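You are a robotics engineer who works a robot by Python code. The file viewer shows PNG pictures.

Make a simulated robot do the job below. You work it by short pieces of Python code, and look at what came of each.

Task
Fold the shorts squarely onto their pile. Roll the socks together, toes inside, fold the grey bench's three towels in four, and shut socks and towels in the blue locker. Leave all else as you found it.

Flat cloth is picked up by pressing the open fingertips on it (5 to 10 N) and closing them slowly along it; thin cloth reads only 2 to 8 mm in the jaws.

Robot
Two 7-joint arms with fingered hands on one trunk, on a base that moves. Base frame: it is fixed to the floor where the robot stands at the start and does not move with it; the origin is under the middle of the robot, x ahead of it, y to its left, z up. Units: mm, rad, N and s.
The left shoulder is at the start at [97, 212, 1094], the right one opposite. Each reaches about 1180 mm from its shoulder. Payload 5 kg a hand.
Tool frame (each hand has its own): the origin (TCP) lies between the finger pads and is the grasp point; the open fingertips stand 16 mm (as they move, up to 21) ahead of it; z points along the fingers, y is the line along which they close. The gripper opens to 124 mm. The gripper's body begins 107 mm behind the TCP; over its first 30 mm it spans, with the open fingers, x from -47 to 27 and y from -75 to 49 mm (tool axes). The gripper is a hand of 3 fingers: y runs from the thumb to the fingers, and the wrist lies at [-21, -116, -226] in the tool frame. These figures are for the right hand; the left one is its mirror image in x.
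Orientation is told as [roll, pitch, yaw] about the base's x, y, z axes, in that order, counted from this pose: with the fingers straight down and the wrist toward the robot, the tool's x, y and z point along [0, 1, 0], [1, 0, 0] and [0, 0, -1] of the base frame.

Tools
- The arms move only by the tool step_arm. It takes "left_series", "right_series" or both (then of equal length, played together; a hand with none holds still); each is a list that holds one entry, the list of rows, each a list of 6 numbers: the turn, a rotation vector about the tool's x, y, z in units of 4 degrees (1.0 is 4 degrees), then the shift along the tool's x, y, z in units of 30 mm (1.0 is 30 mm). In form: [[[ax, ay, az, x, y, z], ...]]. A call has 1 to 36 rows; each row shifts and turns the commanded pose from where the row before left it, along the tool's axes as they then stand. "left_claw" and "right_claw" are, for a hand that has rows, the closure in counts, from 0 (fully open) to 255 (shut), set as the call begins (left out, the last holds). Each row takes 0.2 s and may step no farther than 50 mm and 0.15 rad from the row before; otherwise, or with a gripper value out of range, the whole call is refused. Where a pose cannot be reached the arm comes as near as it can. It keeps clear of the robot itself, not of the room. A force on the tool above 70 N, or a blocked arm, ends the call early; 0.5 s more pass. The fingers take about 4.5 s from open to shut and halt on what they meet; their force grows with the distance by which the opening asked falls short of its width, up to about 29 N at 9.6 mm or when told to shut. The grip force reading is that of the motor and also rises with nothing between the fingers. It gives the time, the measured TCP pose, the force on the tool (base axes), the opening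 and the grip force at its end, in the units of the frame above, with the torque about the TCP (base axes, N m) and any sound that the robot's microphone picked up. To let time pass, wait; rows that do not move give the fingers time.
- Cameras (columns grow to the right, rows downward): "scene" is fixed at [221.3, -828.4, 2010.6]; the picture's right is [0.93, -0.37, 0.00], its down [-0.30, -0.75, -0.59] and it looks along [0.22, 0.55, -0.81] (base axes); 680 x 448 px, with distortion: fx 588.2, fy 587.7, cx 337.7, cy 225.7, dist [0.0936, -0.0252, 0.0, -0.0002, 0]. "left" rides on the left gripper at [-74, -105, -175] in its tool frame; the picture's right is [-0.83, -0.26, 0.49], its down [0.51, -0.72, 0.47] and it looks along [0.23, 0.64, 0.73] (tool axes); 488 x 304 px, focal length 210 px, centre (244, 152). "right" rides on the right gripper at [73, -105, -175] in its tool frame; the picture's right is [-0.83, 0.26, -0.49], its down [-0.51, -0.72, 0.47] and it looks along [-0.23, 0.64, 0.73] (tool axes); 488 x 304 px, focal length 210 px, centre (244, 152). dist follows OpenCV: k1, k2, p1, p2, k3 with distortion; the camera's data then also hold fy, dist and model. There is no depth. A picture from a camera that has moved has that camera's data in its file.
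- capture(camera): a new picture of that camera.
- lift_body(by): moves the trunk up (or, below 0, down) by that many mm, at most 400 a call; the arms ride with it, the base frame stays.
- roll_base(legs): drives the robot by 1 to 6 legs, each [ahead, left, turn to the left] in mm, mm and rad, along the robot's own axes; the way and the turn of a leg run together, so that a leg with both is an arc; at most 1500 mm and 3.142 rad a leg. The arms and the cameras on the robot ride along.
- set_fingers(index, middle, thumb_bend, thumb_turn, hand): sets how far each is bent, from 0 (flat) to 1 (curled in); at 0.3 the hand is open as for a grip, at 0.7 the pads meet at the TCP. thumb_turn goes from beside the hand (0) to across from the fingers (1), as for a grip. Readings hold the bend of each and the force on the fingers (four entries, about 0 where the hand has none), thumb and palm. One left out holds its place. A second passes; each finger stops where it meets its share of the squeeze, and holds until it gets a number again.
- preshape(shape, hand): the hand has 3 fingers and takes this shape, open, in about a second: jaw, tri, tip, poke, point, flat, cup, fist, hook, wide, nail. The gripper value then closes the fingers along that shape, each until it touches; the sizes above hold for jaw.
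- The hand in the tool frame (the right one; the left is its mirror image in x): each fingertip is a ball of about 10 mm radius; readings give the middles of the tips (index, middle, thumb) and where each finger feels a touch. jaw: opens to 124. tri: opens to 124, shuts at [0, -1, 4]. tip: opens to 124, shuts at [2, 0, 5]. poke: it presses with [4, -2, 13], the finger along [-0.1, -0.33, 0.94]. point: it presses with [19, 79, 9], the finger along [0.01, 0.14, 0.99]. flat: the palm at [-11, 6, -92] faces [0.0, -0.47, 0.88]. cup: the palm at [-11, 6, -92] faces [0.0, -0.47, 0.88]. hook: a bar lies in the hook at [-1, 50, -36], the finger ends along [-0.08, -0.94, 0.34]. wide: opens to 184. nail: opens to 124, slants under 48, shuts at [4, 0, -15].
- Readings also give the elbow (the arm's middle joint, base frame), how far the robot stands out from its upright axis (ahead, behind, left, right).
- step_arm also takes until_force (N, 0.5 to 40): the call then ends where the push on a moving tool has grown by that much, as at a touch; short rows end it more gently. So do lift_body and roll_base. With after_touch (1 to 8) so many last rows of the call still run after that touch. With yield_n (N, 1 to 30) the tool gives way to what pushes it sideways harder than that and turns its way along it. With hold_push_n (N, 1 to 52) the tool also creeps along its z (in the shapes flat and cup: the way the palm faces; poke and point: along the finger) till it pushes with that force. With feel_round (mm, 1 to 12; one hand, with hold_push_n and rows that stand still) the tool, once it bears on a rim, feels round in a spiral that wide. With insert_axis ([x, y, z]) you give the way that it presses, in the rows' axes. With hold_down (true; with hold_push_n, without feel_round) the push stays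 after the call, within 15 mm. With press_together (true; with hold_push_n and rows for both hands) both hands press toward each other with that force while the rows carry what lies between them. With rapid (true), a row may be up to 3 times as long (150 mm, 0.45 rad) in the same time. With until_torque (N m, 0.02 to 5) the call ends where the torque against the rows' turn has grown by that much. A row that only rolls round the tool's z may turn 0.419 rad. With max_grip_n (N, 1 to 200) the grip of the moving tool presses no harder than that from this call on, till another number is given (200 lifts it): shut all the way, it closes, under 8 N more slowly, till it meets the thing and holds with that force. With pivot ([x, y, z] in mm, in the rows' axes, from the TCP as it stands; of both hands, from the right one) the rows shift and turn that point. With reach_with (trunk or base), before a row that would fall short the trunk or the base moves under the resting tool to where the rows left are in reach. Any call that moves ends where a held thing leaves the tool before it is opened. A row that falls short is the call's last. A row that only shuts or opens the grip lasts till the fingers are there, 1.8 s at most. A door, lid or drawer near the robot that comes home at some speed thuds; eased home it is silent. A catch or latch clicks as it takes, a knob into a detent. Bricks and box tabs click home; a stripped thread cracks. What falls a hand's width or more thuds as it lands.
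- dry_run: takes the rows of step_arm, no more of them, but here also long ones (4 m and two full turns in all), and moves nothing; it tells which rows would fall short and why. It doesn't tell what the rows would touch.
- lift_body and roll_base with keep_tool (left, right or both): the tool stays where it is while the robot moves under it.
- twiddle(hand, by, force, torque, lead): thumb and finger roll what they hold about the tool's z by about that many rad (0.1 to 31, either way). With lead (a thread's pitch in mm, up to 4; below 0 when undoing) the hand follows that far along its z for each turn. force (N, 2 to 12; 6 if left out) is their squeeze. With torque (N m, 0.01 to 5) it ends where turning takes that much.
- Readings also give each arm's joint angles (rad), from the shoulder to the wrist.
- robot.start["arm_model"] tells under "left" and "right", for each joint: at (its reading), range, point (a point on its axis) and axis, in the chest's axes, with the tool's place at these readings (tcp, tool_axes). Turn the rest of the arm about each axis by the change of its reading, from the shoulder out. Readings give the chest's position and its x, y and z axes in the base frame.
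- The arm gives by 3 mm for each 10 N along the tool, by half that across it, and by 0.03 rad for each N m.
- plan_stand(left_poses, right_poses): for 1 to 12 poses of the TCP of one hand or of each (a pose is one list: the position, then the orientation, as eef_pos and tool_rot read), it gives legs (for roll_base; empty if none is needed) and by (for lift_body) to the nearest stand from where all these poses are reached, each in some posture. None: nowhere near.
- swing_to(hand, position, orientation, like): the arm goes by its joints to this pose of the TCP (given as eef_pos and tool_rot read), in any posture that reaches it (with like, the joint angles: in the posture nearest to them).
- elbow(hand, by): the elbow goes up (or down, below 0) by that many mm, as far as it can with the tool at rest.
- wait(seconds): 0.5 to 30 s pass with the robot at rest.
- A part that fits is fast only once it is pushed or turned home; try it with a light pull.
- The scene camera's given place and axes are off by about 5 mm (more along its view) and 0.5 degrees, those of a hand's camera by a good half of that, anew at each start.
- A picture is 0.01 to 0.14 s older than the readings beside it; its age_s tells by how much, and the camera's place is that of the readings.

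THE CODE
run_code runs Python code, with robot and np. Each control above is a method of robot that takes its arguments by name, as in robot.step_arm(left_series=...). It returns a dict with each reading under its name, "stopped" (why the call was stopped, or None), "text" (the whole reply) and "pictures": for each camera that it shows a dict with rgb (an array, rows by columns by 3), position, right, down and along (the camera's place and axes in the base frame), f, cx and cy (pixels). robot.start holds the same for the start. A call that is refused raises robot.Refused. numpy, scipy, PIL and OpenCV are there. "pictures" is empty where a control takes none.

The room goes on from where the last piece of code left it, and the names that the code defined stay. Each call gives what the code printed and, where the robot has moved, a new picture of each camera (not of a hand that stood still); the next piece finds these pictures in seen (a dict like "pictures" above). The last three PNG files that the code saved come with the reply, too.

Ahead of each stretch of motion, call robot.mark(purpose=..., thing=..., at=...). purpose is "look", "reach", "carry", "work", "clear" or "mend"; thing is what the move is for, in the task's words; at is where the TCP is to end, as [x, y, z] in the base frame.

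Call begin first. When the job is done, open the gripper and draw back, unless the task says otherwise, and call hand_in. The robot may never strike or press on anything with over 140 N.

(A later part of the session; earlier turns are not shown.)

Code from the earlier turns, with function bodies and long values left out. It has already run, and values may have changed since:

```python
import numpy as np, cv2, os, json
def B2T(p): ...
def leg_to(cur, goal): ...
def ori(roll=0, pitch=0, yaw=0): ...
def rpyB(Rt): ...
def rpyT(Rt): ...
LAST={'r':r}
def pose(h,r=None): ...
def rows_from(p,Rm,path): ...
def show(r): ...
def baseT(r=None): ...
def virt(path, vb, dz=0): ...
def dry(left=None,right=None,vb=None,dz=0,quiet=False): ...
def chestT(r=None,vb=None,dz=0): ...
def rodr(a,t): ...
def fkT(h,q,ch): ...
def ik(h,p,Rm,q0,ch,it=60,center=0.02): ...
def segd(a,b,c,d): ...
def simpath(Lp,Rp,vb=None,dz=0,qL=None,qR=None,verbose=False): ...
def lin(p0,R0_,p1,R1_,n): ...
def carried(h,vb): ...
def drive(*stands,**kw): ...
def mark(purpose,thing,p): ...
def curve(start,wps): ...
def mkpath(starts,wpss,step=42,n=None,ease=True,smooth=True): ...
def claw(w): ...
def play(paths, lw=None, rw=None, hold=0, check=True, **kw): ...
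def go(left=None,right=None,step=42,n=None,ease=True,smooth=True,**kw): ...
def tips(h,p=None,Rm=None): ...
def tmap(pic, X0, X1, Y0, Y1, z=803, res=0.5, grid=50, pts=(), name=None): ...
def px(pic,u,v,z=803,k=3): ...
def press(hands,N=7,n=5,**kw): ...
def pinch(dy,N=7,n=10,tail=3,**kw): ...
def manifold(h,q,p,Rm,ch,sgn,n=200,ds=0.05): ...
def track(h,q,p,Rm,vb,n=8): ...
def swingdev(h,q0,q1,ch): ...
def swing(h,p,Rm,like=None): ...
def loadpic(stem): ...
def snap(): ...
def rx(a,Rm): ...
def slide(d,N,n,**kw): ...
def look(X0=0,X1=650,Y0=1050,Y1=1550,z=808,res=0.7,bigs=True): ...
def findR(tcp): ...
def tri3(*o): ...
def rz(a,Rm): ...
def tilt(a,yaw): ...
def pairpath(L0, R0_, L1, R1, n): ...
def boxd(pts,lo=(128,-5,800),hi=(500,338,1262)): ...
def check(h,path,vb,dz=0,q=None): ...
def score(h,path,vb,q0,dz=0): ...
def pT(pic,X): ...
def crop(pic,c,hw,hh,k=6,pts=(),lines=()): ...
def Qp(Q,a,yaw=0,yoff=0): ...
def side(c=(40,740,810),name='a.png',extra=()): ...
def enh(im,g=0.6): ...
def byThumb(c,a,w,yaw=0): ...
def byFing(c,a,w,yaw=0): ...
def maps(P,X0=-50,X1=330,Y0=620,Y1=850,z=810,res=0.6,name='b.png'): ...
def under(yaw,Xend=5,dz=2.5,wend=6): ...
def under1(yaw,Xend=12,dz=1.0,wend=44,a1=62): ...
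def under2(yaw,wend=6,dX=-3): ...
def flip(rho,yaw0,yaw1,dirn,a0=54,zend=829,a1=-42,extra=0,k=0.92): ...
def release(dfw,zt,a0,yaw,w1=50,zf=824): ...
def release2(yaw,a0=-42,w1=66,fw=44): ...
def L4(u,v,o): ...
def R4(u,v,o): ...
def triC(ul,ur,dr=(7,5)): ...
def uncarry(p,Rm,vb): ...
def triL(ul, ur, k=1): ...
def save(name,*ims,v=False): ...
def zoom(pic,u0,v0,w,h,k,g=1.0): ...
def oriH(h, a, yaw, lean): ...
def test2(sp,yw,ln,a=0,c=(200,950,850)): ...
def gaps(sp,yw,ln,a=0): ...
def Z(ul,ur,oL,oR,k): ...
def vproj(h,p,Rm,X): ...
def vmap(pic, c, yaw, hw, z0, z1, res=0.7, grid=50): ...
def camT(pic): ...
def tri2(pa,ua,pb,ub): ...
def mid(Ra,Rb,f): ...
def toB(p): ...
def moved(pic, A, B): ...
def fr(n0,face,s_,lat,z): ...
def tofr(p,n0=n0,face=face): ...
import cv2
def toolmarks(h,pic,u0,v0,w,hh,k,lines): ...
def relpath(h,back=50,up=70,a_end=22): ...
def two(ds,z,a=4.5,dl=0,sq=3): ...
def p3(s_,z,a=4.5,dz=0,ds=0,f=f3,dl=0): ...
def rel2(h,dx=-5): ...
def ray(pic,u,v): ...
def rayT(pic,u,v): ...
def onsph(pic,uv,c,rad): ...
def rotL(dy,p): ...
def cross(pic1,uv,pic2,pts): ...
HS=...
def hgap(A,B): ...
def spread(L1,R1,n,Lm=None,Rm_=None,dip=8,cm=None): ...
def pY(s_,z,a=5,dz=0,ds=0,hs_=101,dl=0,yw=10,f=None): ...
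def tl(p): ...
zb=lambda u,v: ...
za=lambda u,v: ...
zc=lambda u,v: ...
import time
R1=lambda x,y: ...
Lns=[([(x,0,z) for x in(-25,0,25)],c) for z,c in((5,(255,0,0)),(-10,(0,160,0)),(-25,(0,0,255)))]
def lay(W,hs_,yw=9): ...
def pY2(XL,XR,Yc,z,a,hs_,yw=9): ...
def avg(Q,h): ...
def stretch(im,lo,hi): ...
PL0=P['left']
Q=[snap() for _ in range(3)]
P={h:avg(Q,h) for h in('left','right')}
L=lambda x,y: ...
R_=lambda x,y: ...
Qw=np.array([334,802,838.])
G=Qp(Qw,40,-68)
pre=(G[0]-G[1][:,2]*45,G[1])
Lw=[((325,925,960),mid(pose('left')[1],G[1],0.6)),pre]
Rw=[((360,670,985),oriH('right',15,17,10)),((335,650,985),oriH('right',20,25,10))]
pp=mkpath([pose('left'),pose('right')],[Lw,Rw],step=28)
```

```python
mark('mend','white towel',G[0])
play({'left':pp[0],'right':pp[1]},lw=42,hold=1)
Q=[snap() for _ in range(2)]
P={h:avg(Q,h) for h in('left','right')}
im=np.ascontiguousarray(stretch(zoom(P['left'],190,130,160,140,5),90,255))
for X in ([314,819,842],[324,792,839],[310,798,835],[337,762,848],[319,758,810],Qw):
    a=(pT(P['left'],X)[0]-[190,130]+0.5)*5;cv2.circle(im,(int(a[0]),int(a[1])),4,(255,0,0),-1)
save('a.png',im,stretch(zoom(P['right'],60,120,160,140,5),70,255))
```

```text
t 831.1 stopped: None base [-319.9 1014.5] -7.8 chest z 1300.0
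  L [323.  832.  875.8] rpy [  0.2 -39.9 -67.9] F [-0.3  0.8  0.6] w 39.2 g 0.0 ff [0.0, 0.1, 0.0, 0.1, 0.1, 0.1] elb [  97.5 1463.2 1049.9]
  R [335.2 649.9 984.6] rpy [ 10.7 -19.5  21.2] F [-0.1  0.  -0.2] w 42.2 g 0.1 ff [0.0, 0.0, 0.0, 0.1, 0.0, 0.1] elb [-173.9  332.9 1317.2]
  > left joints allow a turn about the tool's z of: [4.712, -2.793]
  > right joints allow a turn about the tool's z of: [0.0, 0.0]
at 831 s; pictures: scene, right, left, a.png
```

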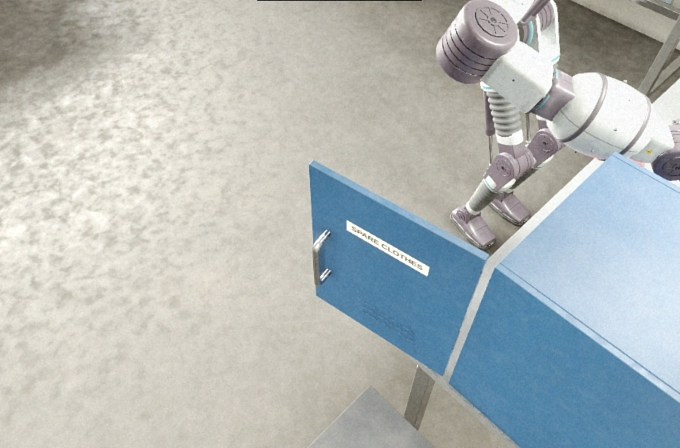

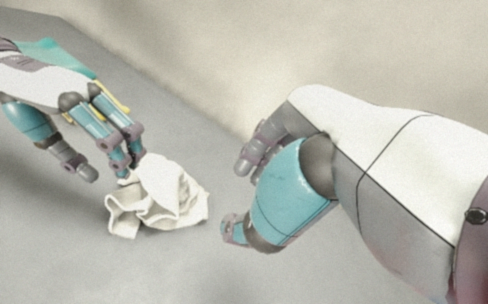

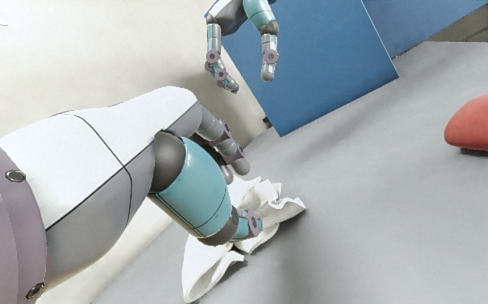

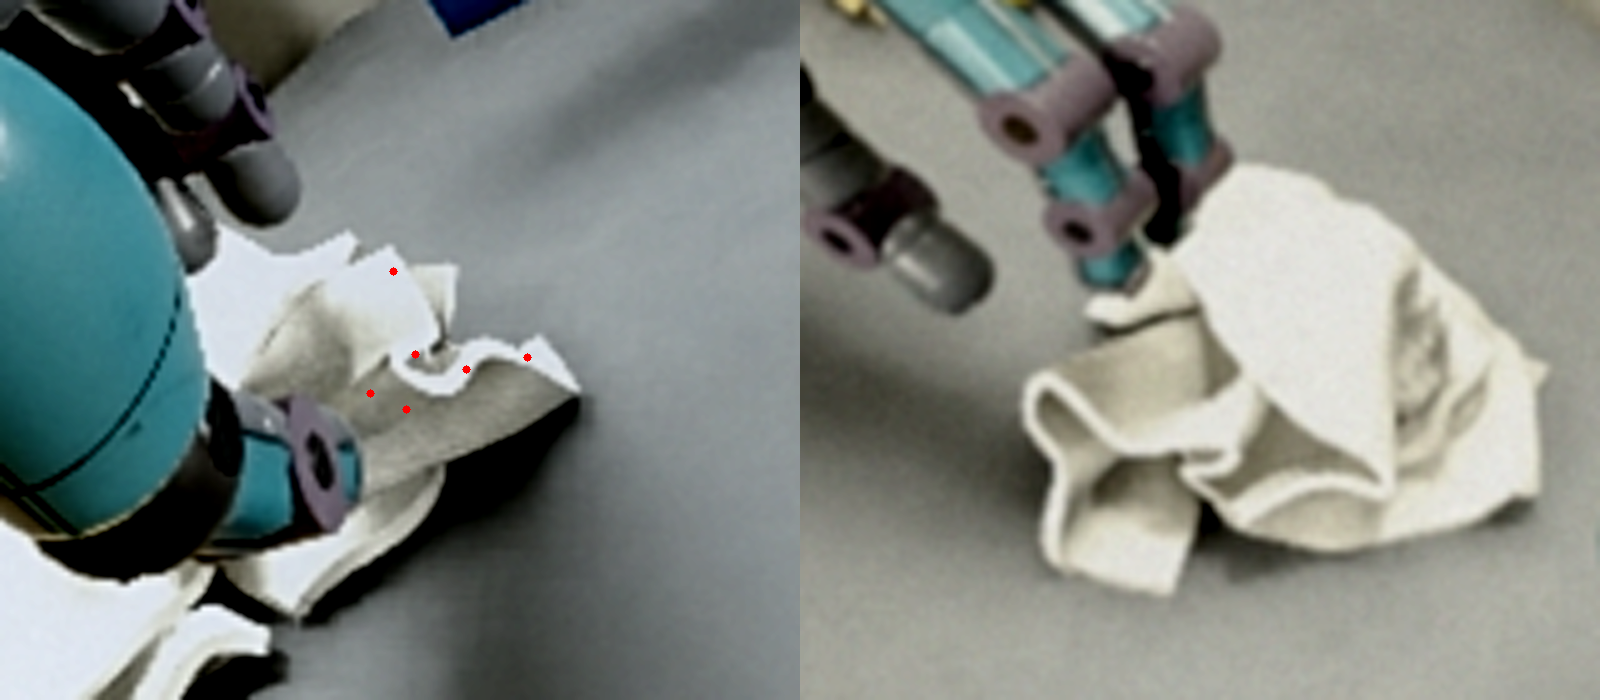

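```python
L=lambda x,y:(190+x/5-0.4,130+y/5-0.4);R_=lambda x,y:(60+(x-800)/5-0.4,120+y/5-0.4)
L0=lambda x,y:(180+x/10-0.45,215+y/10-0.45)
for nm,a,b,c in (('nose',(437,388),(1040,378),(665,795)),('waist',(485,347),(1062,470),(735,835)),('K1',(538,337),(1175,595),(802,825)),('topdip',(398,340),(1125,447),(760,742)),('foot',(580,392),(1050,565),(745,890))):
    print(nm,tri2(P['left'],L(*a),P['right'],R_(*b)),tri2(P['left'],L(*a),PL0,L0(*c)))
```

```text
nose (array([310. , 816.4, 845. ]), [4.1, 4.1]) (array([315.4, 809.5, 835.9]), [3.9, 3.9])
waist (array([304.9, 793.7, 836.4]), [0.2, 0.2]) (array([310.2, 791.9, 832.6]), [3.7, 3.7])
K1 (array([314.3, 753.3, 811.7]), [1.3, 1.3]) (array([318.1, 754.6, 810.5]), [3.1, 3.1])
topdip (array([323.2, 789.9, 840.9]), [4.3, 4.3]) (array([322.5, 797.6, 846.1]), [0.7, 0.7])
foot (array([296.4, 782.8, 812. ]), [0.5, 0.5]) (array([311.8, 760.2, 795.8]), [1.9, 1.9])
at 831 s; pictures: none, as the robot has not moved
```

```python
Qw=np.array([329,800,837.]);G=Qp(Qw,38,-68)
go(left=[G],n=5,hold=0)
P=snap()
save('a.png',stretch(zoom(P['left'],190,130,160,140,5),90,255),stretch(zoom(P['right'],60,120,160,140,5),70,255))
```

```text
t 832.5 stopped: None base [-319.9 1014.3] -7.8 chest z 1300.0
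  L [328.1 801.5 840.5] rpy [ -0.3 -38.2 -67.7] F [-0.3  0.8  0.6] w 39.2 g 0.1 ff [0.0, 0.1, 0.0, 0.0, 0.0, 0.0] elb [ 108.3 1429.3 1033. ]
  R [335.4 649.7 984.5] rpy [ 10.8 -19.5  21.2] F [ 0.  -0.2 -0.5] w 42.2 g 0.1 ff [0.0, 0.0, 0.0, 0.0, 0.0, 0.0] elb [-173.9  332.9 1317.2]
  > left joints allow a turn about the tool's z of: [4.712, -2.967]
at 833 s; pictures: scene, left, a.png
```

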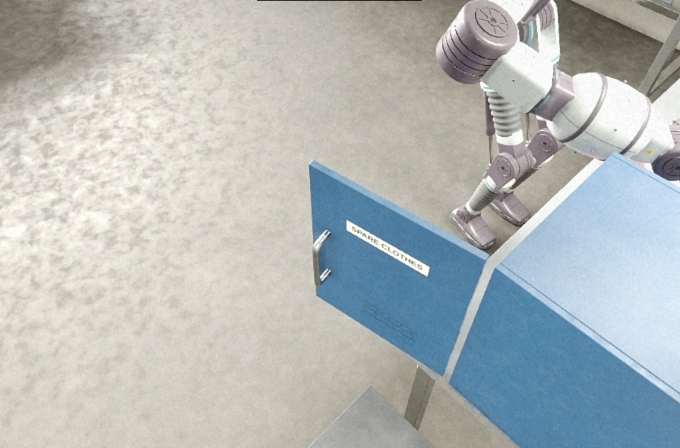

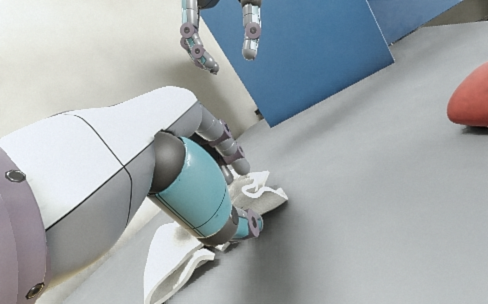

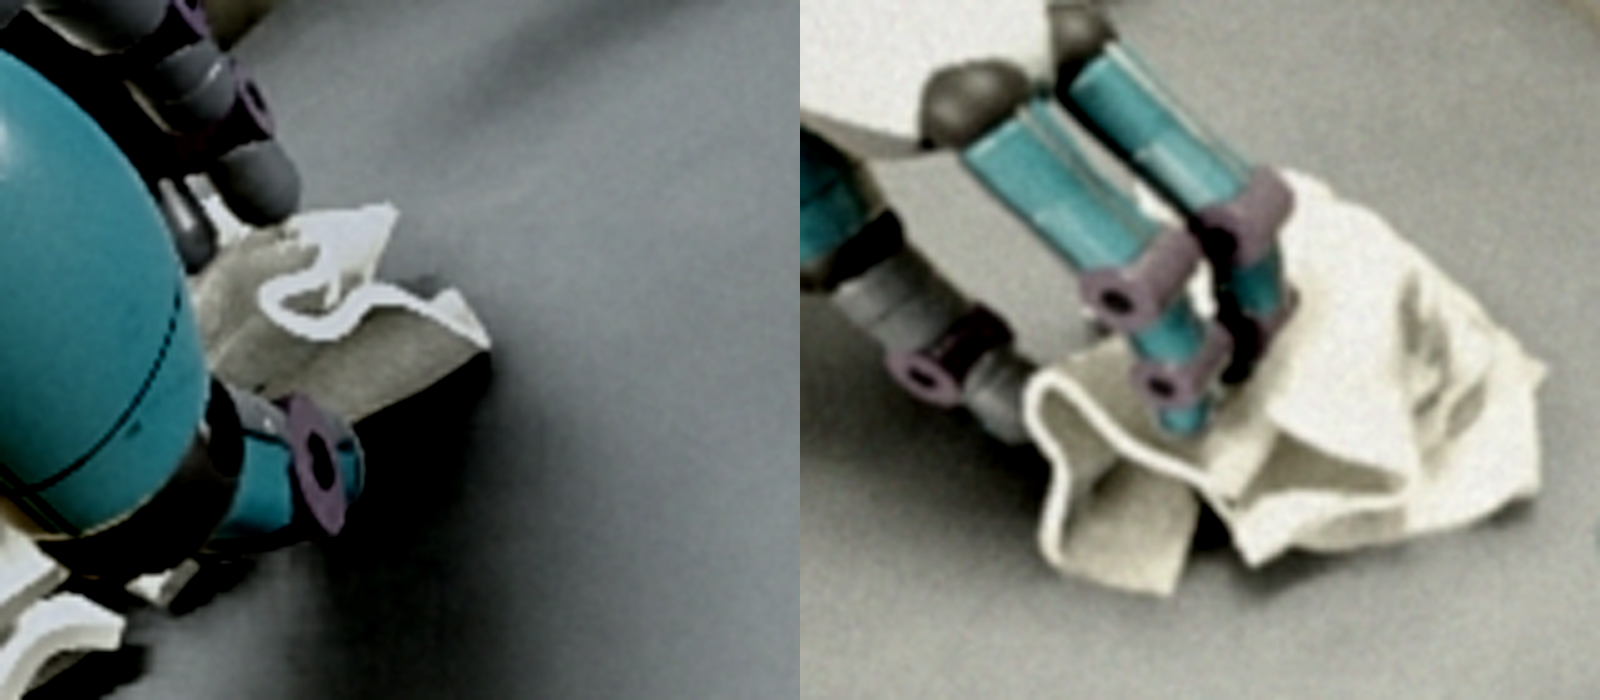

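```python
p,Rm=pose('left')
play({'left':[(p+Rm[:,2]*d,Rm) for d in (3,5,7,9,10)]},lw=0,hold=5)
P=snap()
save('a.png',stretch(zoom(P['left'],190,130,160,140,5),90,255),stretch(zoom(P['right'],60,120,160,140,5),70,255))
print(LAST['r']['left_fingertips'])
```

```text
t 835.0 stopped: None base [-319.9 1014.3] -7.8 chest z 1300.0
  L [330.1 796.  832.4] rpy [ -0.2 -38.2 -67.8] F [-0.   0.8  1.3] w 0.0 g 28.8 ff [0.1, 0.1, 0.0, 0.0, 0.1, 0.1] elb [ 107.6 1423.1 1027.1]
  R [335.2 649.9 984.5] rpy [ 10.8 -19.5  21.2] F [ 0.3 -0.  -0.7] w 42.2 g 0.1 ff [0.0, 0.0, 0.0, 0.0, 0.0, 0.0] elb [-173.9  332.9 1317.2]
  > left joints allow a turn about the tool's z of: [4.712, -2.967]
[[-6.9, 7.0, 6.1], [14.5, 6.1, 6.0], [0.1, -14.0, 3.8]]
at 835 s; pictures: scene, left, a.png
```

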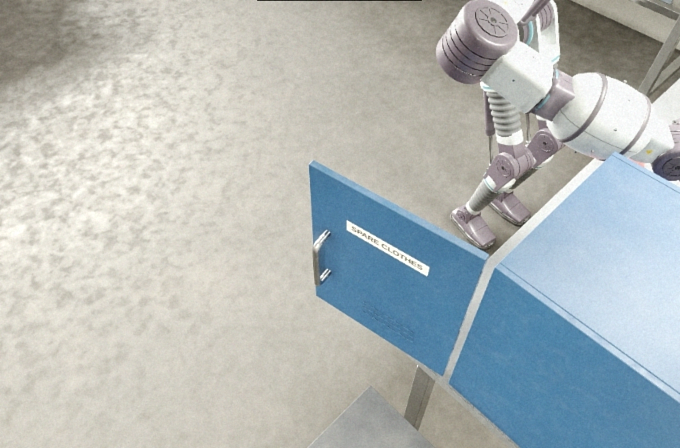

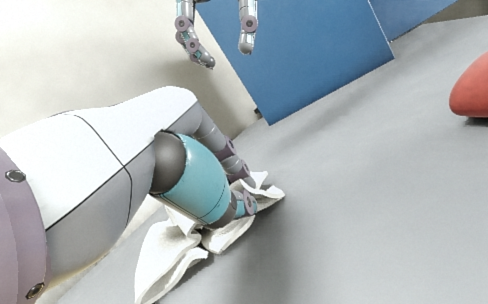

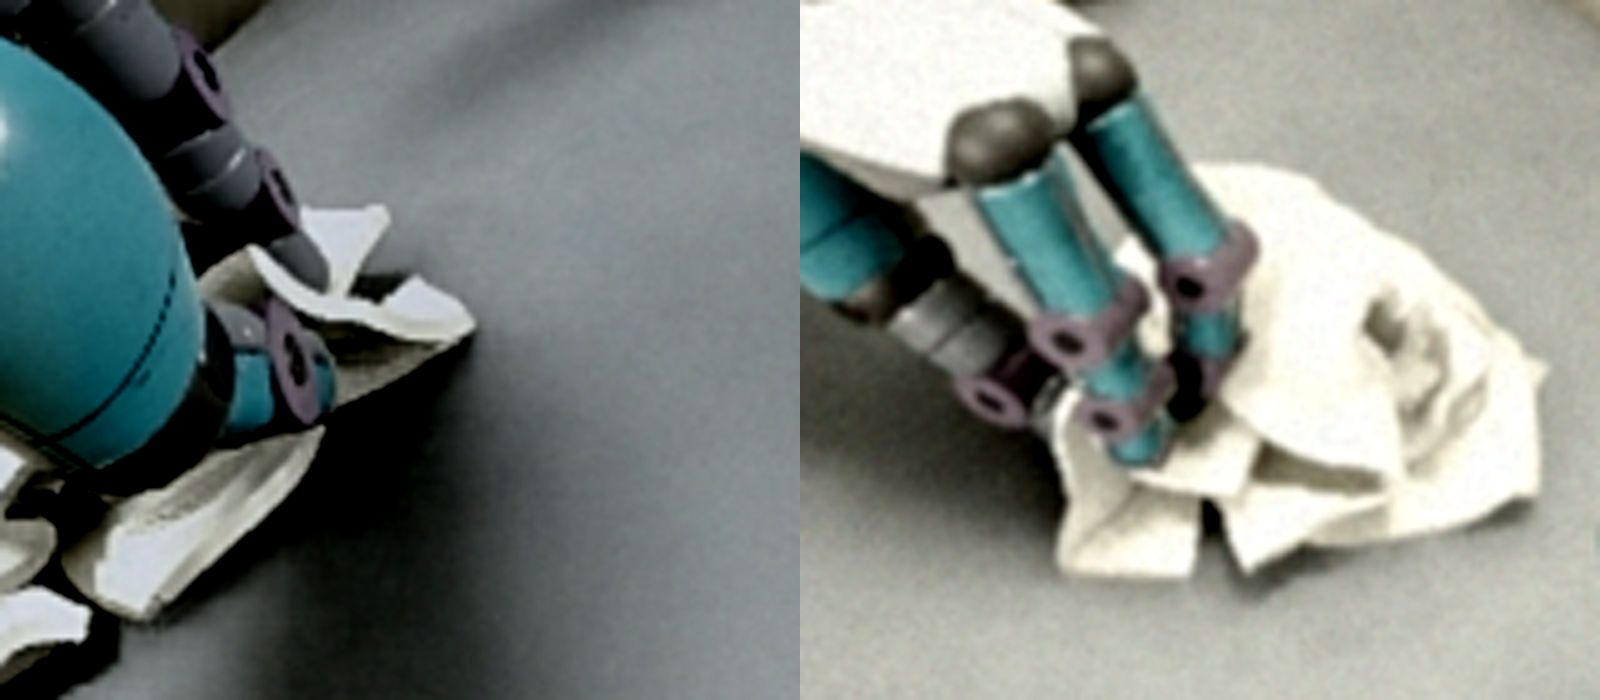

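```python
Lw=[((345,805,950),oriH('left',30,-64,2)),((380,860,1130),oriH('left',22,-52,6)),((410,960,1240),oriH('left',16,-42,10)),((415,1010,1270),oriH('left',15,-38,10))]
Rw=[((333,650,987),oriH('right',20,25,10)),((328,655,1000),oriH('right',23,26,12)),((322,700,1020),oriH('right',27,27,16)),((320,740,1030),oriH('right',28,27,20))]
pp=mkpath([pose('left'),pose('right')],[Lw,Rw],step=24)
print(len(pp[0]),min(hgap(a,b)[0] for a,b in zip(*pp)))
check('left',Lw,baseT(),q=LAST['r']['left_joint angles']);check('right',Rw,baseT(),q=LAST['r']['right_joint angles'])
mark('carry','white towel',Lw[-1][0])
play({'left':pp[0],'right':pp[1]},rw=30,hold=3)
time.sleep(2.5)
Q=[snap() for _ in range(3)]
P={h:avg(Q,h) for h in('left','right')}
save('a.png',zoom(P['left'],0,0,488,304,2,1.8),zoom(P['right'],0,0,488,304,2,1.6),v=True)
```

```text
25 82
   l [345 805 950] [1.54, 0.67, -1.51, 1.92, 0.57, -0.41, 0.72] err 0 0.0 elb [ 162.2 1433.9 1132.5] locker 670
   l [ 380  860 1130] [1.81, 0.74, -1.39, 2.0, 0.98, -0.77, 0.74] err 0 0.0 elb [ 176.2 1459.7 1243.3] locker 698
   l [ 410  960 1240] [1.93, 0.86, -1.26, 1.96, 1.29, -0.98, 0.67] err 0 0.0 elb [ 148.  1506.2 1294.7] locker 793
   l [ 415 1010 1270] [1.93, 0.92, -1.18, 1.96, 1.34, -1.06, 0.65] err 0 0.0 elb [ 129.2 1529.3 1297.6] locker 841
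   r [333 650 987] [1.82, 1.3, -1.72, 1.97, 1.39, -0.32, 0.24] err 0 0.0 elb [-194.8  328.1 1264.7] locker 140
   r [ 328  655 1000] [1.65, 1.32, -1.53, 1.99, 1.47, -0.31, 0.16] err 0 0.0 elb [-210.3  326.5 1248. ] locker 141
   r [ 322  700 1020] [1.54, 1.31, -1.41, 2.06, 1.32, -0.28, 0.36] err 0 0.0 elb [-208.   328.4 1233.9] locker 164
   r [ 320  740 1030] [1.46, 1.27, -1.31, 2.09, 1.16, -0.3, 0.57] err 0 0.0 elb [-195.2  333.5 1216.1] locker 181
t 840.7 stopped: None base [-319.9 1014.3] -7.8 chest z 1297.6
  L [ 416.3 1008.7 1270.7] rpy [-10.2 -14.8 -35.8] F [ 0.   0.5 -0.3] w 0.0 g 28.6 ff [0.0, 0.0, 0.0, 0.0, 0.1, 0.0] elb [ 113.9 1539.7 1360. ]
  R [ 319.3  739.7 1030.1] rpy [ 22.2 -26.2  16.8] F [ 0.2 -0.4 -0.3] w 31.2 g 0.1 ff [0.0, 0.0, 0.1, 0.0, 0.1, 0.0] elb [-182.6  330.2 1265. ]
  > left joints allow a turn about the tool's z of: [3.316, -2.967]
  > right joints allow a turn about the tool's z of: [2.443, 0.0]
at 846 s; pictures: scene, right, left, a.png
```

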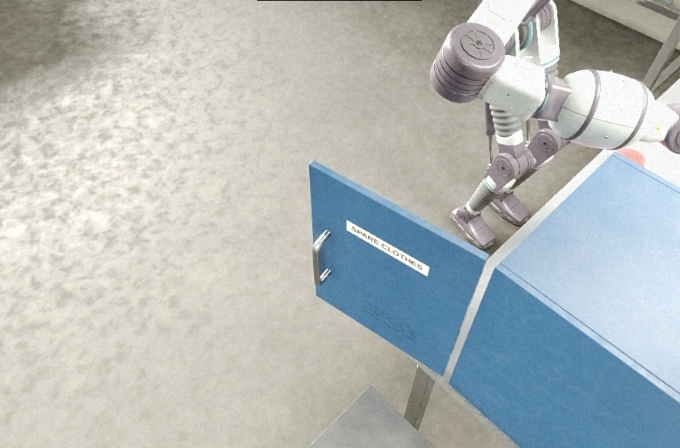

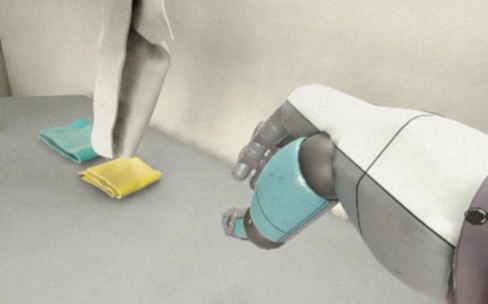

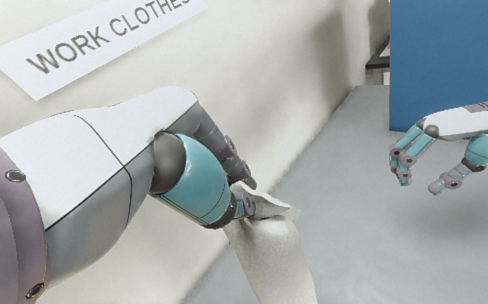

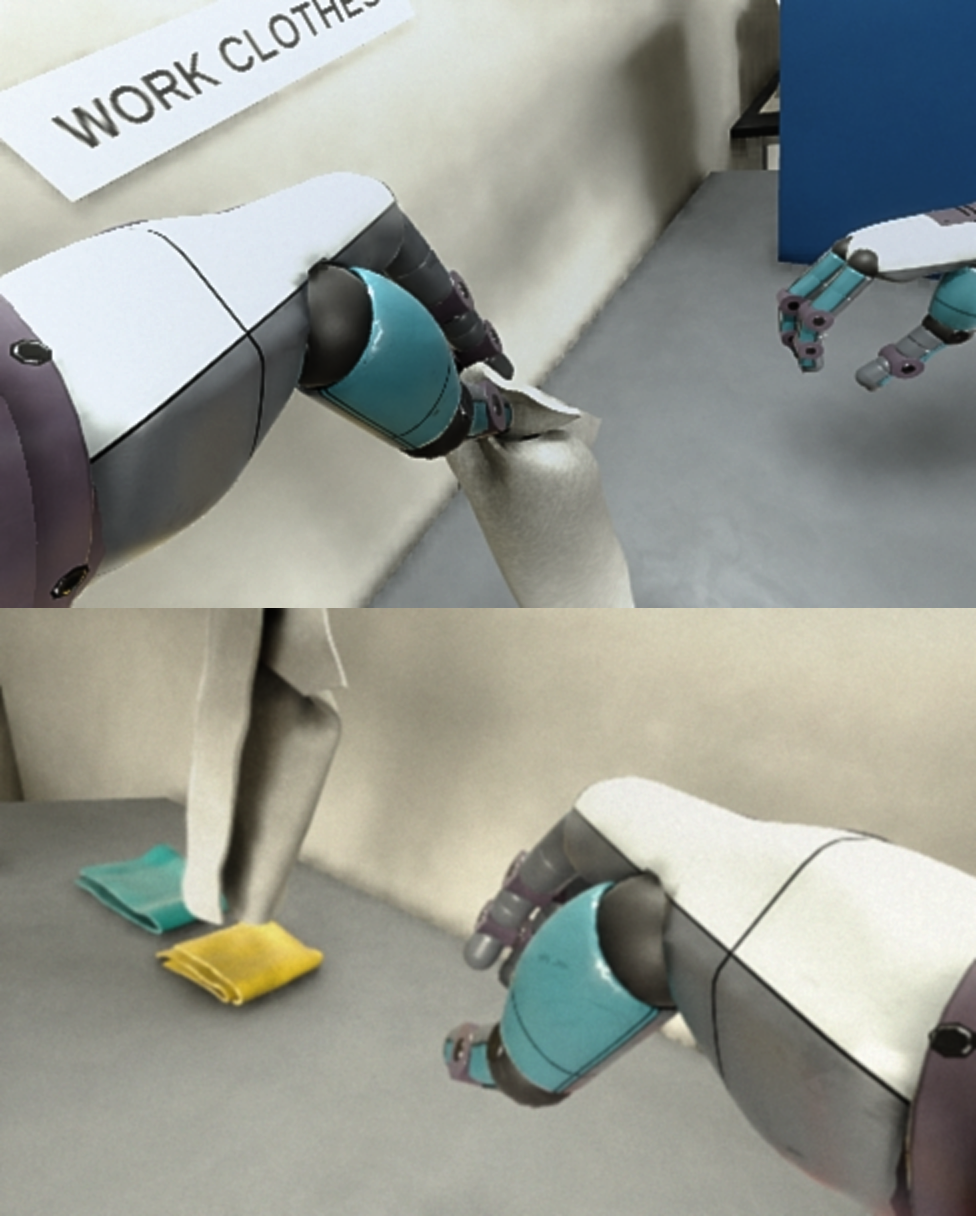

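```python
save('a.png',stretch(zoom(P['right'],70,0,130,175,6),60,250),stretch(zoom(P['left'],210,165,130,139,6),60,255))
pL=pose('left')[0]
for nm,uv in (('lowA',(110.5,157.5)),('lowB',(134,157)),('side',(173.5,38.5)),('side2',(152,43.5))):
    o,d=rayT(P['right'],*uv); X=np.array([o+d*t for t in np.arange(360,600,40.)])
    print(nm);print(np.c_[X,np.linalg.norm(X-pL,axis=1),pT(P['left'],X)].round())
```

```text
lowA
[[ 321.  952.  978.  313.  378.  301.]
 [ 340.  981.  958.  323.  358.  313.]
 [ 359. 1010.  939.  337.  340.  324.]
 [ 378. 1039.  919.  355.  324.  334.]
 [ 398. 1068.  899.  376.  308.  344.]
 [ 417. 1098.  880.  401.  294.  353.]]
lowB
[[ 345.  934.  978.  310.  365.  281.]
 [ 367.  962.  959.  319.  347.  291.]
 [ 389.  989.  939.  333.  329.  300.]
 [ 411. 1016.  920.  351.  314.  308.]
 [ 433. 1043.  900.  372.  299.  316.]
 [ 455. 1070.  881.  397.  285.  323.]]
side
[[ 407.  939. 1152.  138.  310.  212.]
 [ 436.  967. 1152.  127.  283.  218.]
 [ 465.  995. 1152.  129.  258.  224.]
 [ 494. 1023. 1151.  143.  234.  230.]
 [ 523. 1050. 1151.  165.  212.  236.]
 [ 551. 1078. 1151.  193.  191.  241.]]
side2
[[ 387.  958. 1138.  145.  318.  234.]
 [ 414.  988. 1137.  136.  290.  243.]
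 [ 440. 1018. 1135.  138.  264.  251.]
 [ 467. 1048. 1133.  152.  240.  259.]
 [ 493. 1078. 1132.  173.  216.  266.]
 [ 520. 1108. 1130.  201.  194.  273.]]
at 846 s; pictures: a.png
```

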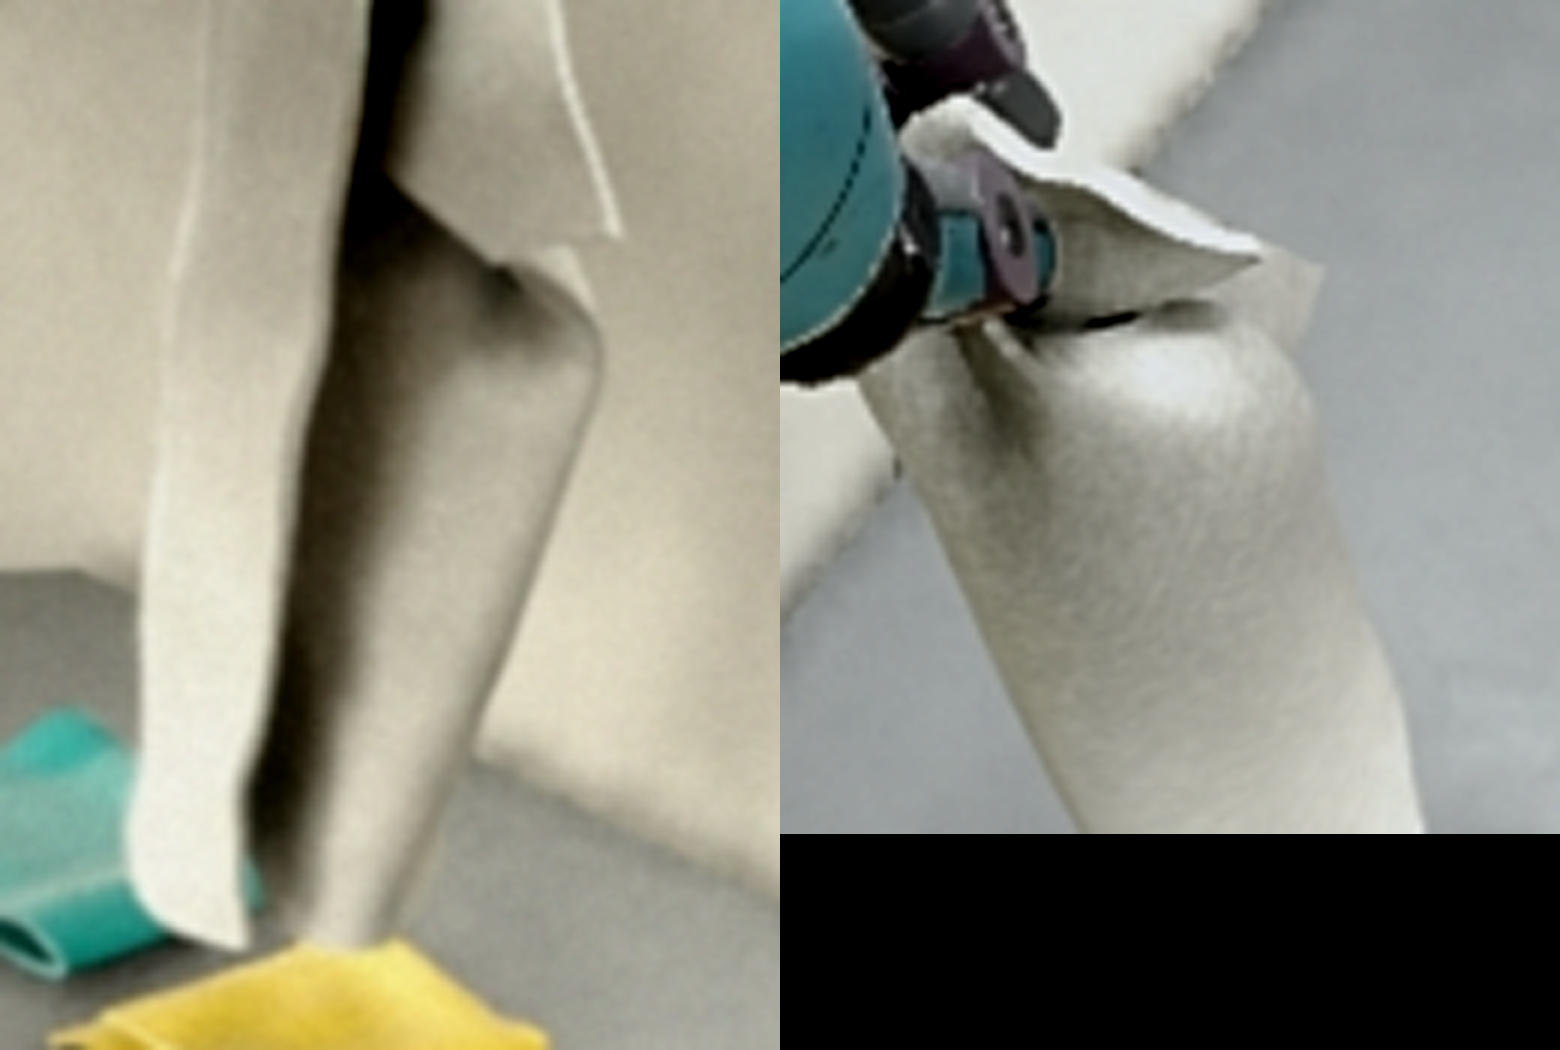

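```python
L=lambda x,y:(210+(x-780)/6-0.4,165+y/6-0.4);R_=lambda x,y:(70+x/6-0.4,y/6-0.4)
print('K1',tri2(P['left'],L(1325,265),P['right'],R_(622,240)))
hemL=[L(*q) for q in [(960,105),(1030,160),(1100,180),(1180,225),(1255,243),(1325,265)]]
for q in [(548,0),(570,90),(597,170)]: print(q,cross(P['right'],R_(*q),P['left'],hemL))
sh=[L(*q) for q in [(1325,265),(1310,310),(1295,350),(1265,440)]]
for q in [(570,243),(495,265)]: print(q,cross(P['right'],R_(*q),P['left'],sh))
print('bulge',tri2(P['left'],L(1290,370),P['right'],R_(600,350)))
o,d=rayT(P['right'],*R_(622,240));print(o,d)
print(rayT(P['left'],*L(1255,243)))
```

```text
K1 (array([ 417.7,  945.3, 1152.7]), [3.9, 3.9])
(548, 0) (array([ 399.8,  961.1, 1195. ]), 0.1)
(570, 90) (array([ 404.7,  955.4, 1179.7]), 1.7)
(597, 170) (array([ 411.4,  950.3, 1165.7]), 2.9)
(570, 243) (array([ 417.5,  966.7, 1146.4]), 0.0)
(495, 265) (array([ 414.1,  984.9, 1137.8]), 2.9)
bulge (array([ 427.5,  961.1, 1123.4]), [1.7, 1.7])
[ 147.8  689.8 1153.8] [ 0.7  0.7 -0. ]
(array([ 270.9, 1062.3, 1423.3]), array([ 0.5, -0.3, -0.8]))
at 846 s; pictures: none, as the robot has not moved
```

```python
xh=np.array([-0.33,0.31,0.89]);zh=np.array([-0.05,0.93,-0.35]);zh/=np.linalg.norm(zh);xh-=zh*(xh@zh);xh/=np.linalg.norm(xh)
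Rb=np.c_[xh,np.cross(zh,xh),zh];print(Rb,rpyT(Rb))
Tb=np.array([418,945,1153.])+24*xh+9*zh
Rw=[((360,830,1125),mid(pose('right')[1],Rb,0.55)),(Tb-55*zh,Rb)]
print(hgap(pose('left'),(Tb,Rb)));check('right',Rw+[(Tb,Rb)],baseT(),q=LAST['r']['right_joint angles'])
P1=P
mark('reach','white towel',Tb)
go(right=Rw,step=30,rw=28,hold=2)
Q=[snap() for _ in range(2)]
P={h:avg(Q,h) for h in('left','right')}
save('a.png',stretch(zoom(P['left'],210,130,160,130,5),60,255),stretch(zoom(P['right'],130,100,160,130,5),60,250))
```

```text
[[-0.3  0.9 -0.1]
 [ 0.3  0.2  0.9]
 [ 0.9  0.3 -0.4]] [ 68.4 -17.1   9.7]
(57, 0, 1)
   r [ 360  830 1125] [1.64, 1.1, -1.35, 1.97, 1.94, -0.3, 0.25] err 0 0.0 elb [-113.6  356.8 1218.5] locker 158
   r [ 412.4  909.6 1190.5] [1.4, 0.82, -0.96, 1.8, 2.02, -0.48, 0.35] err 0 0.0 elb [ -34.7  427.5 1122.6] locker 166
   r [ 409.6  961.  1171.2] [1.35, 0.74, -0.95, 1.82, 1.8, -0.45, 0.5] err 0 0.0 elb [ -17.1  454.8 1094.7] locker 182
t 850.2 stopped: None base [-319.9 1014.3] -7.8 chest z 1299.6
  L [ 416.1 1008.5 1270.7] rpy [-10.2 -14.8 -35.8] F [-0.3  0.9 -0.1] w 0.0 g 28.4 ff [0.1, 0.0, 0.0, 0.0, 0.0, 0.0] elb [ 112.9 1540.  1362.1]
  R [ 413.6  908.7 1190.7] rpy [ 68.6 -17.1   9.6] F [-0.3 -1.5 -0.7] w 29.4 g 0.0 ff [0.1, 0.1, 0.1, 0.0, 0.0, 0.1] elb [ -31.1  405.9 1197.1]
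  > right joints allow a turn about the tool's z of: [3.142, -3.142]
at 850 s; pictures: scene, right, a.png
```

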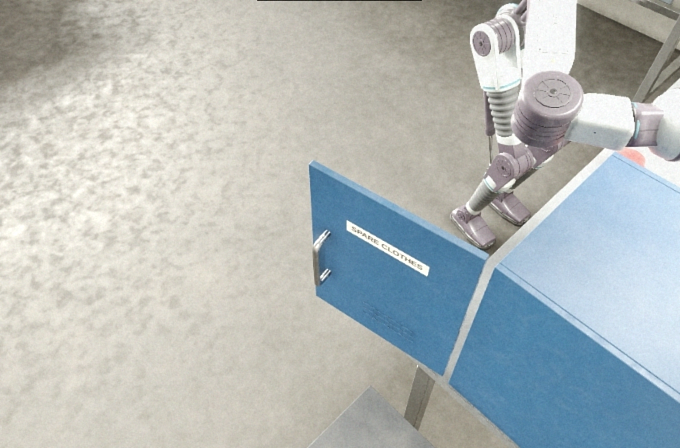

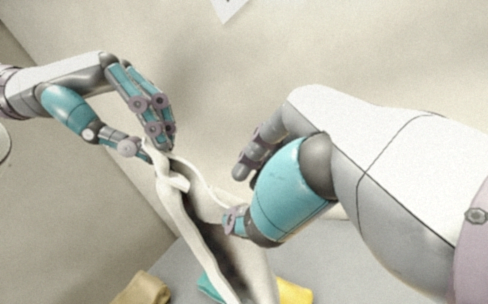

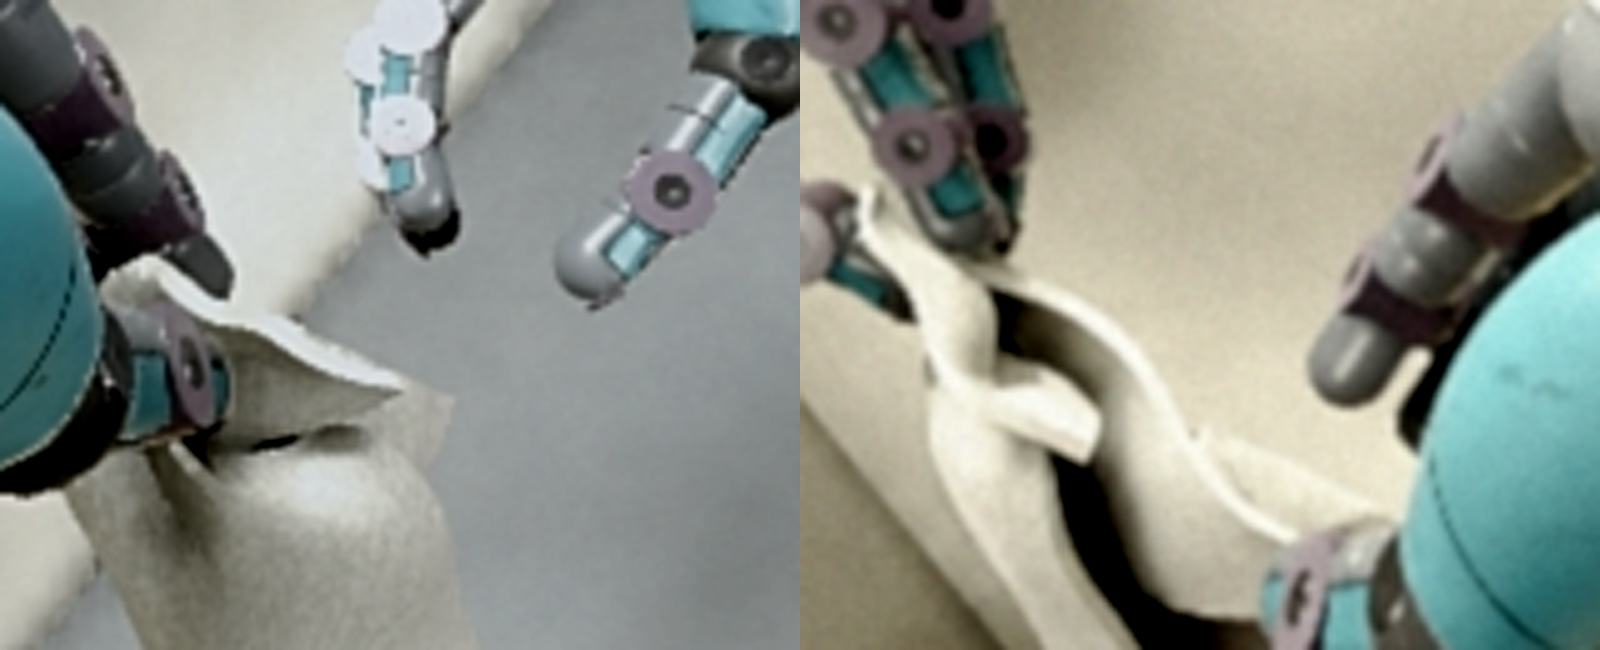

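```python
R2=lambda x,y:(130+(x-800)/5-0.4,100+y/5-0.4);R1=lambda x,y:(70+x/6-0.4,y/6-0.4)
hem2=[R2(*q) for q in [(990,272),(1060,298),(1130,352),(1175,420),(1215,480),(1260,522),(1300,540),(1380,575)]]
p,Rm=pose('right')
for q in [(548,0),(570,90),(597,170),(622,240)]:
    X,e=cross(P1['right'],R1(*q),P['right'],hem2); print(q,X,e,Rm.T@(X-p),(pT(P['right'],X)[0]-[130,100])*5+[800,0],(pT(P['left'],X)[0]-[210,130])*5)
bot2=[R2(*q) for q in [(1105,470),(1130,550),(1170,605),(1260,620),(1330,610)]]
for q in [(570,243),(495,265),(440,220),(390,175)]:
    X,e=cross(P1['right'],R1(*q),P['right'],bot2); print(q,X,e,Rm.T@(X-p))
L2=lambda x,y:(210+x/5-0.4,130+y/5-0.4)
print('K1',tri2(P['left'],L2(403,390),P['right'],R2(1092,460)))
print('spike',tri2(P1['right'],R1(565,250),P['right'],R2(1200,432)))
t=tips('right');print((pT(P['left'],t)-[210,130])*5)
save('a.png',stretch(zoom(P['right'],130,120,170,184,6),60,250))
```

```text
(548, 0) [ 424.7  988.  1199. ] 0.0 [28.6 25.6 70.7] [1179.9  428.3] [301.9 424.1]
(570, 90) [ 417.5  970.8 1180.1] 0.0 [ 8.8 10.4 61.6] [1239.4  502.6] [382.8 424.1]
(597, 170) [ 421.8  964.1 1164.5] 0.0 [-8.6  8.9 60.6] [1298.1  537.9] [398.8 429.5]
(622, 240) [ 428.8  960.5 1150.3] 0.1 [-24.7  10.7  61.9] [1350.8  560.8] [399.1 436.2]
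(570, 243) [ 415.5  964.6 1146.5] 0.0 [-22.4  -2.2  67.7]
(495, 265) [ 420.6  996.  1135.9] 0.2 [-23.6   4.4 100.5]
(440, 220) [ 413.7 1008.8 1143. ] 0.2 [-11.    2.1 110.4]
(390, 175) [ 408.5 1022.  1150.5] 0.1 [  1.6   1.5 120.3]
K1 (array([ 396.1,  974.6, 1214.9]), [1.7, 1.7])
spike (array([ 480.5, 1053.7, 1154. ]), [18.7, 18.7])
[[415.6 216.3]
 [422.5 236.1]
 [590.5 282.6]]
at 850 s; pictures: a.png
```

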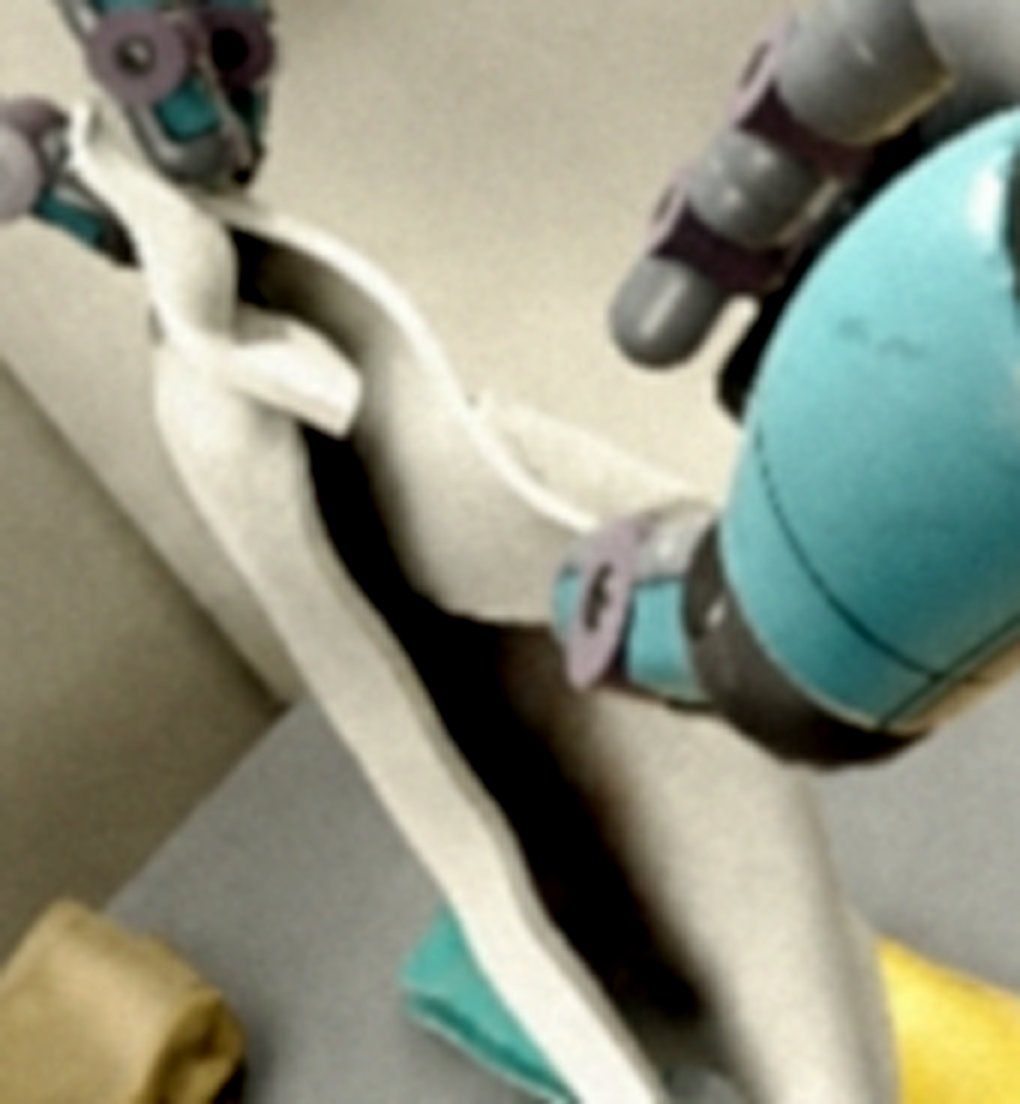

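```python
p,Rm=pose('right')
Tb=p+Rm@np.array([1,4,63.])
print(hgap(pose('left'),(Tb,Rm)))
mark('reach','white towel',Tb)
go(right=[(Tb,Rm)],n=7,hold=2)
Q=[snap() for _ in range(2)]
P={h:avg(Q,h) for h in('left','right')}
save('a.png',stretch(zoom(P['left'],210,130,160,130,5),60,255),stretch(toolmarks('right',P['right'],170,140,114,93,7,Lns),40,250))
```

```text
(54, 0, 1)
t 852.2 stopped: None base [-319.9 1014.3] -7.8 chest z 1299.2
  L [ 416.1 1008.5 1270.7] rpy [-10.2 -14.8 -35.8] F [-0.1  0.8 -0.2] w 0.0 g 29.2 ff [0.1, 0.0, 0.1, 0.0, 0.1, 0.0] elb [ 113.9 1539.6 1361. ]
  R [ 413.2  969.3 1170.5] rpy [ 68.6 -17.1   9.6] F [-0.5 -1.5 -0.7] w 29.4 g 0.0 ff [0.0, 0.0, 0.0, 0.1, 0.1, 0.0] elb [   1.   428.1 1200.1]
  > right joints allow a turn about the tool's z of: [3.142, -3.142]
at 853 s; pictures: scene, right, a.png
```

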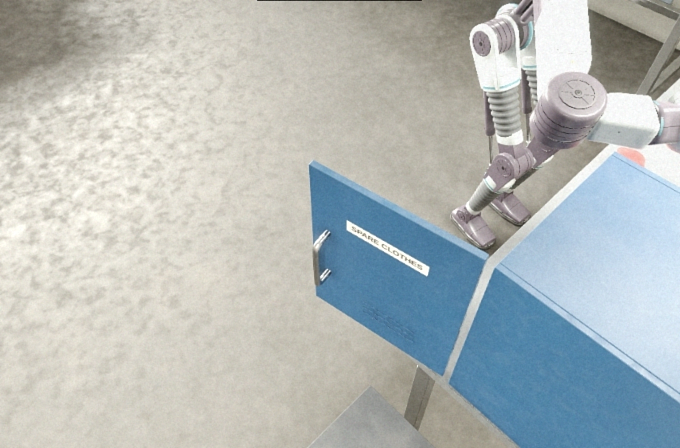

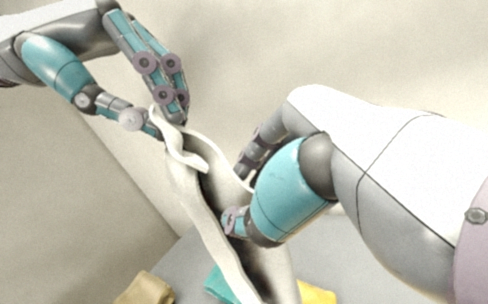

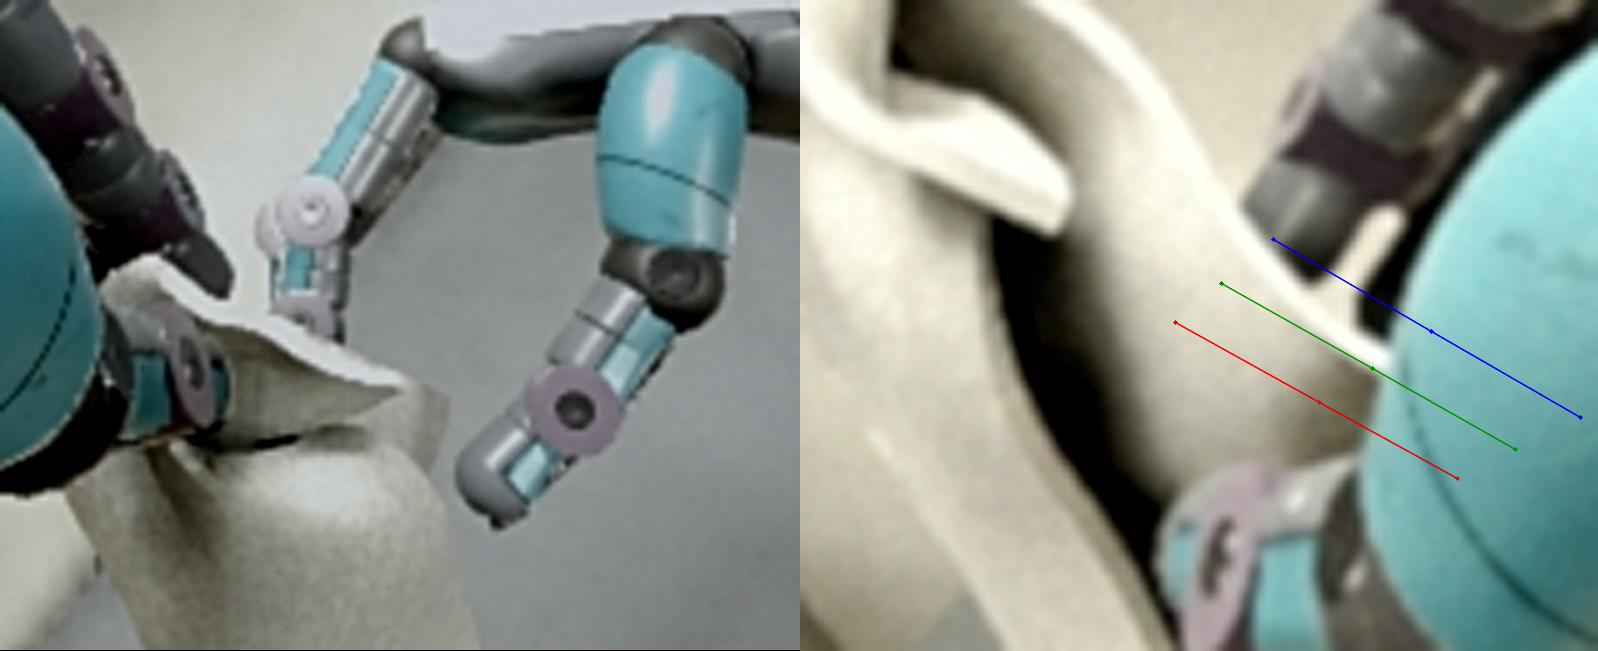

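```python
p,Rm=pose('right')
R3=lambda x,y:(170+(x-800)/7-0.4,140+y/7-0.4)
hem3=[R3(*q) for q in [(1150,90),(1230,215),(1300,295),(1385,355),(1480,410),(1560,450)]]
t=tips('right');print((pT(P['left'],t)-[210,130]+0.4)*5)
for q in [(448,398),(410,385),(448,410),(410,397)]:
    X,e=cross(P['left'],L2(*q),P['right'],hem3);print(q,X,e,Rm.T@(X-p))
for q in [(548,0),(570,90),(597,170),(622,240)]:
    X,e=cross(P1['right'],R1(*q),P['right'],hem3); print(q,X,e,Rm.T@(X-p))
```

```text
[[317.6 423.8]
 [331.2 431.1]
 [495.5 503.6]]
(448, 398) [ 417.1  947.7 1162.3] 0.0 [-15.4  -2.1 -17.5]
(410, 385) [ 410.9  962.3 1192.5] 0.0 [ 18.2   3.2 -14.1]
(448, 410) [ 422.4  945.6 1150.4] 0.7 [-28.4  -1.  -15.6]
(410, 397) [ 412.9  962.5 1185.8] 0.0 [ 11.6   3.2 -11.7]
(548, 0) [ 438.3 1002.7 1201.3] 0.1 [29.6 38.1 19.3]
(570, 90) [ 422.2  975.7 1180.6] 0.0 [ 8.  12.5  2.1]
(597, 170) [ 425.3  967.7 1164.7] 0.1 [-9.7  9.5 -0. ]
(622, 240) [ 430.3  961.9 1150.3] 0.0 [-26.    9.   -0.7]
at 853 s; pictures: none, as the robot has not moved
```

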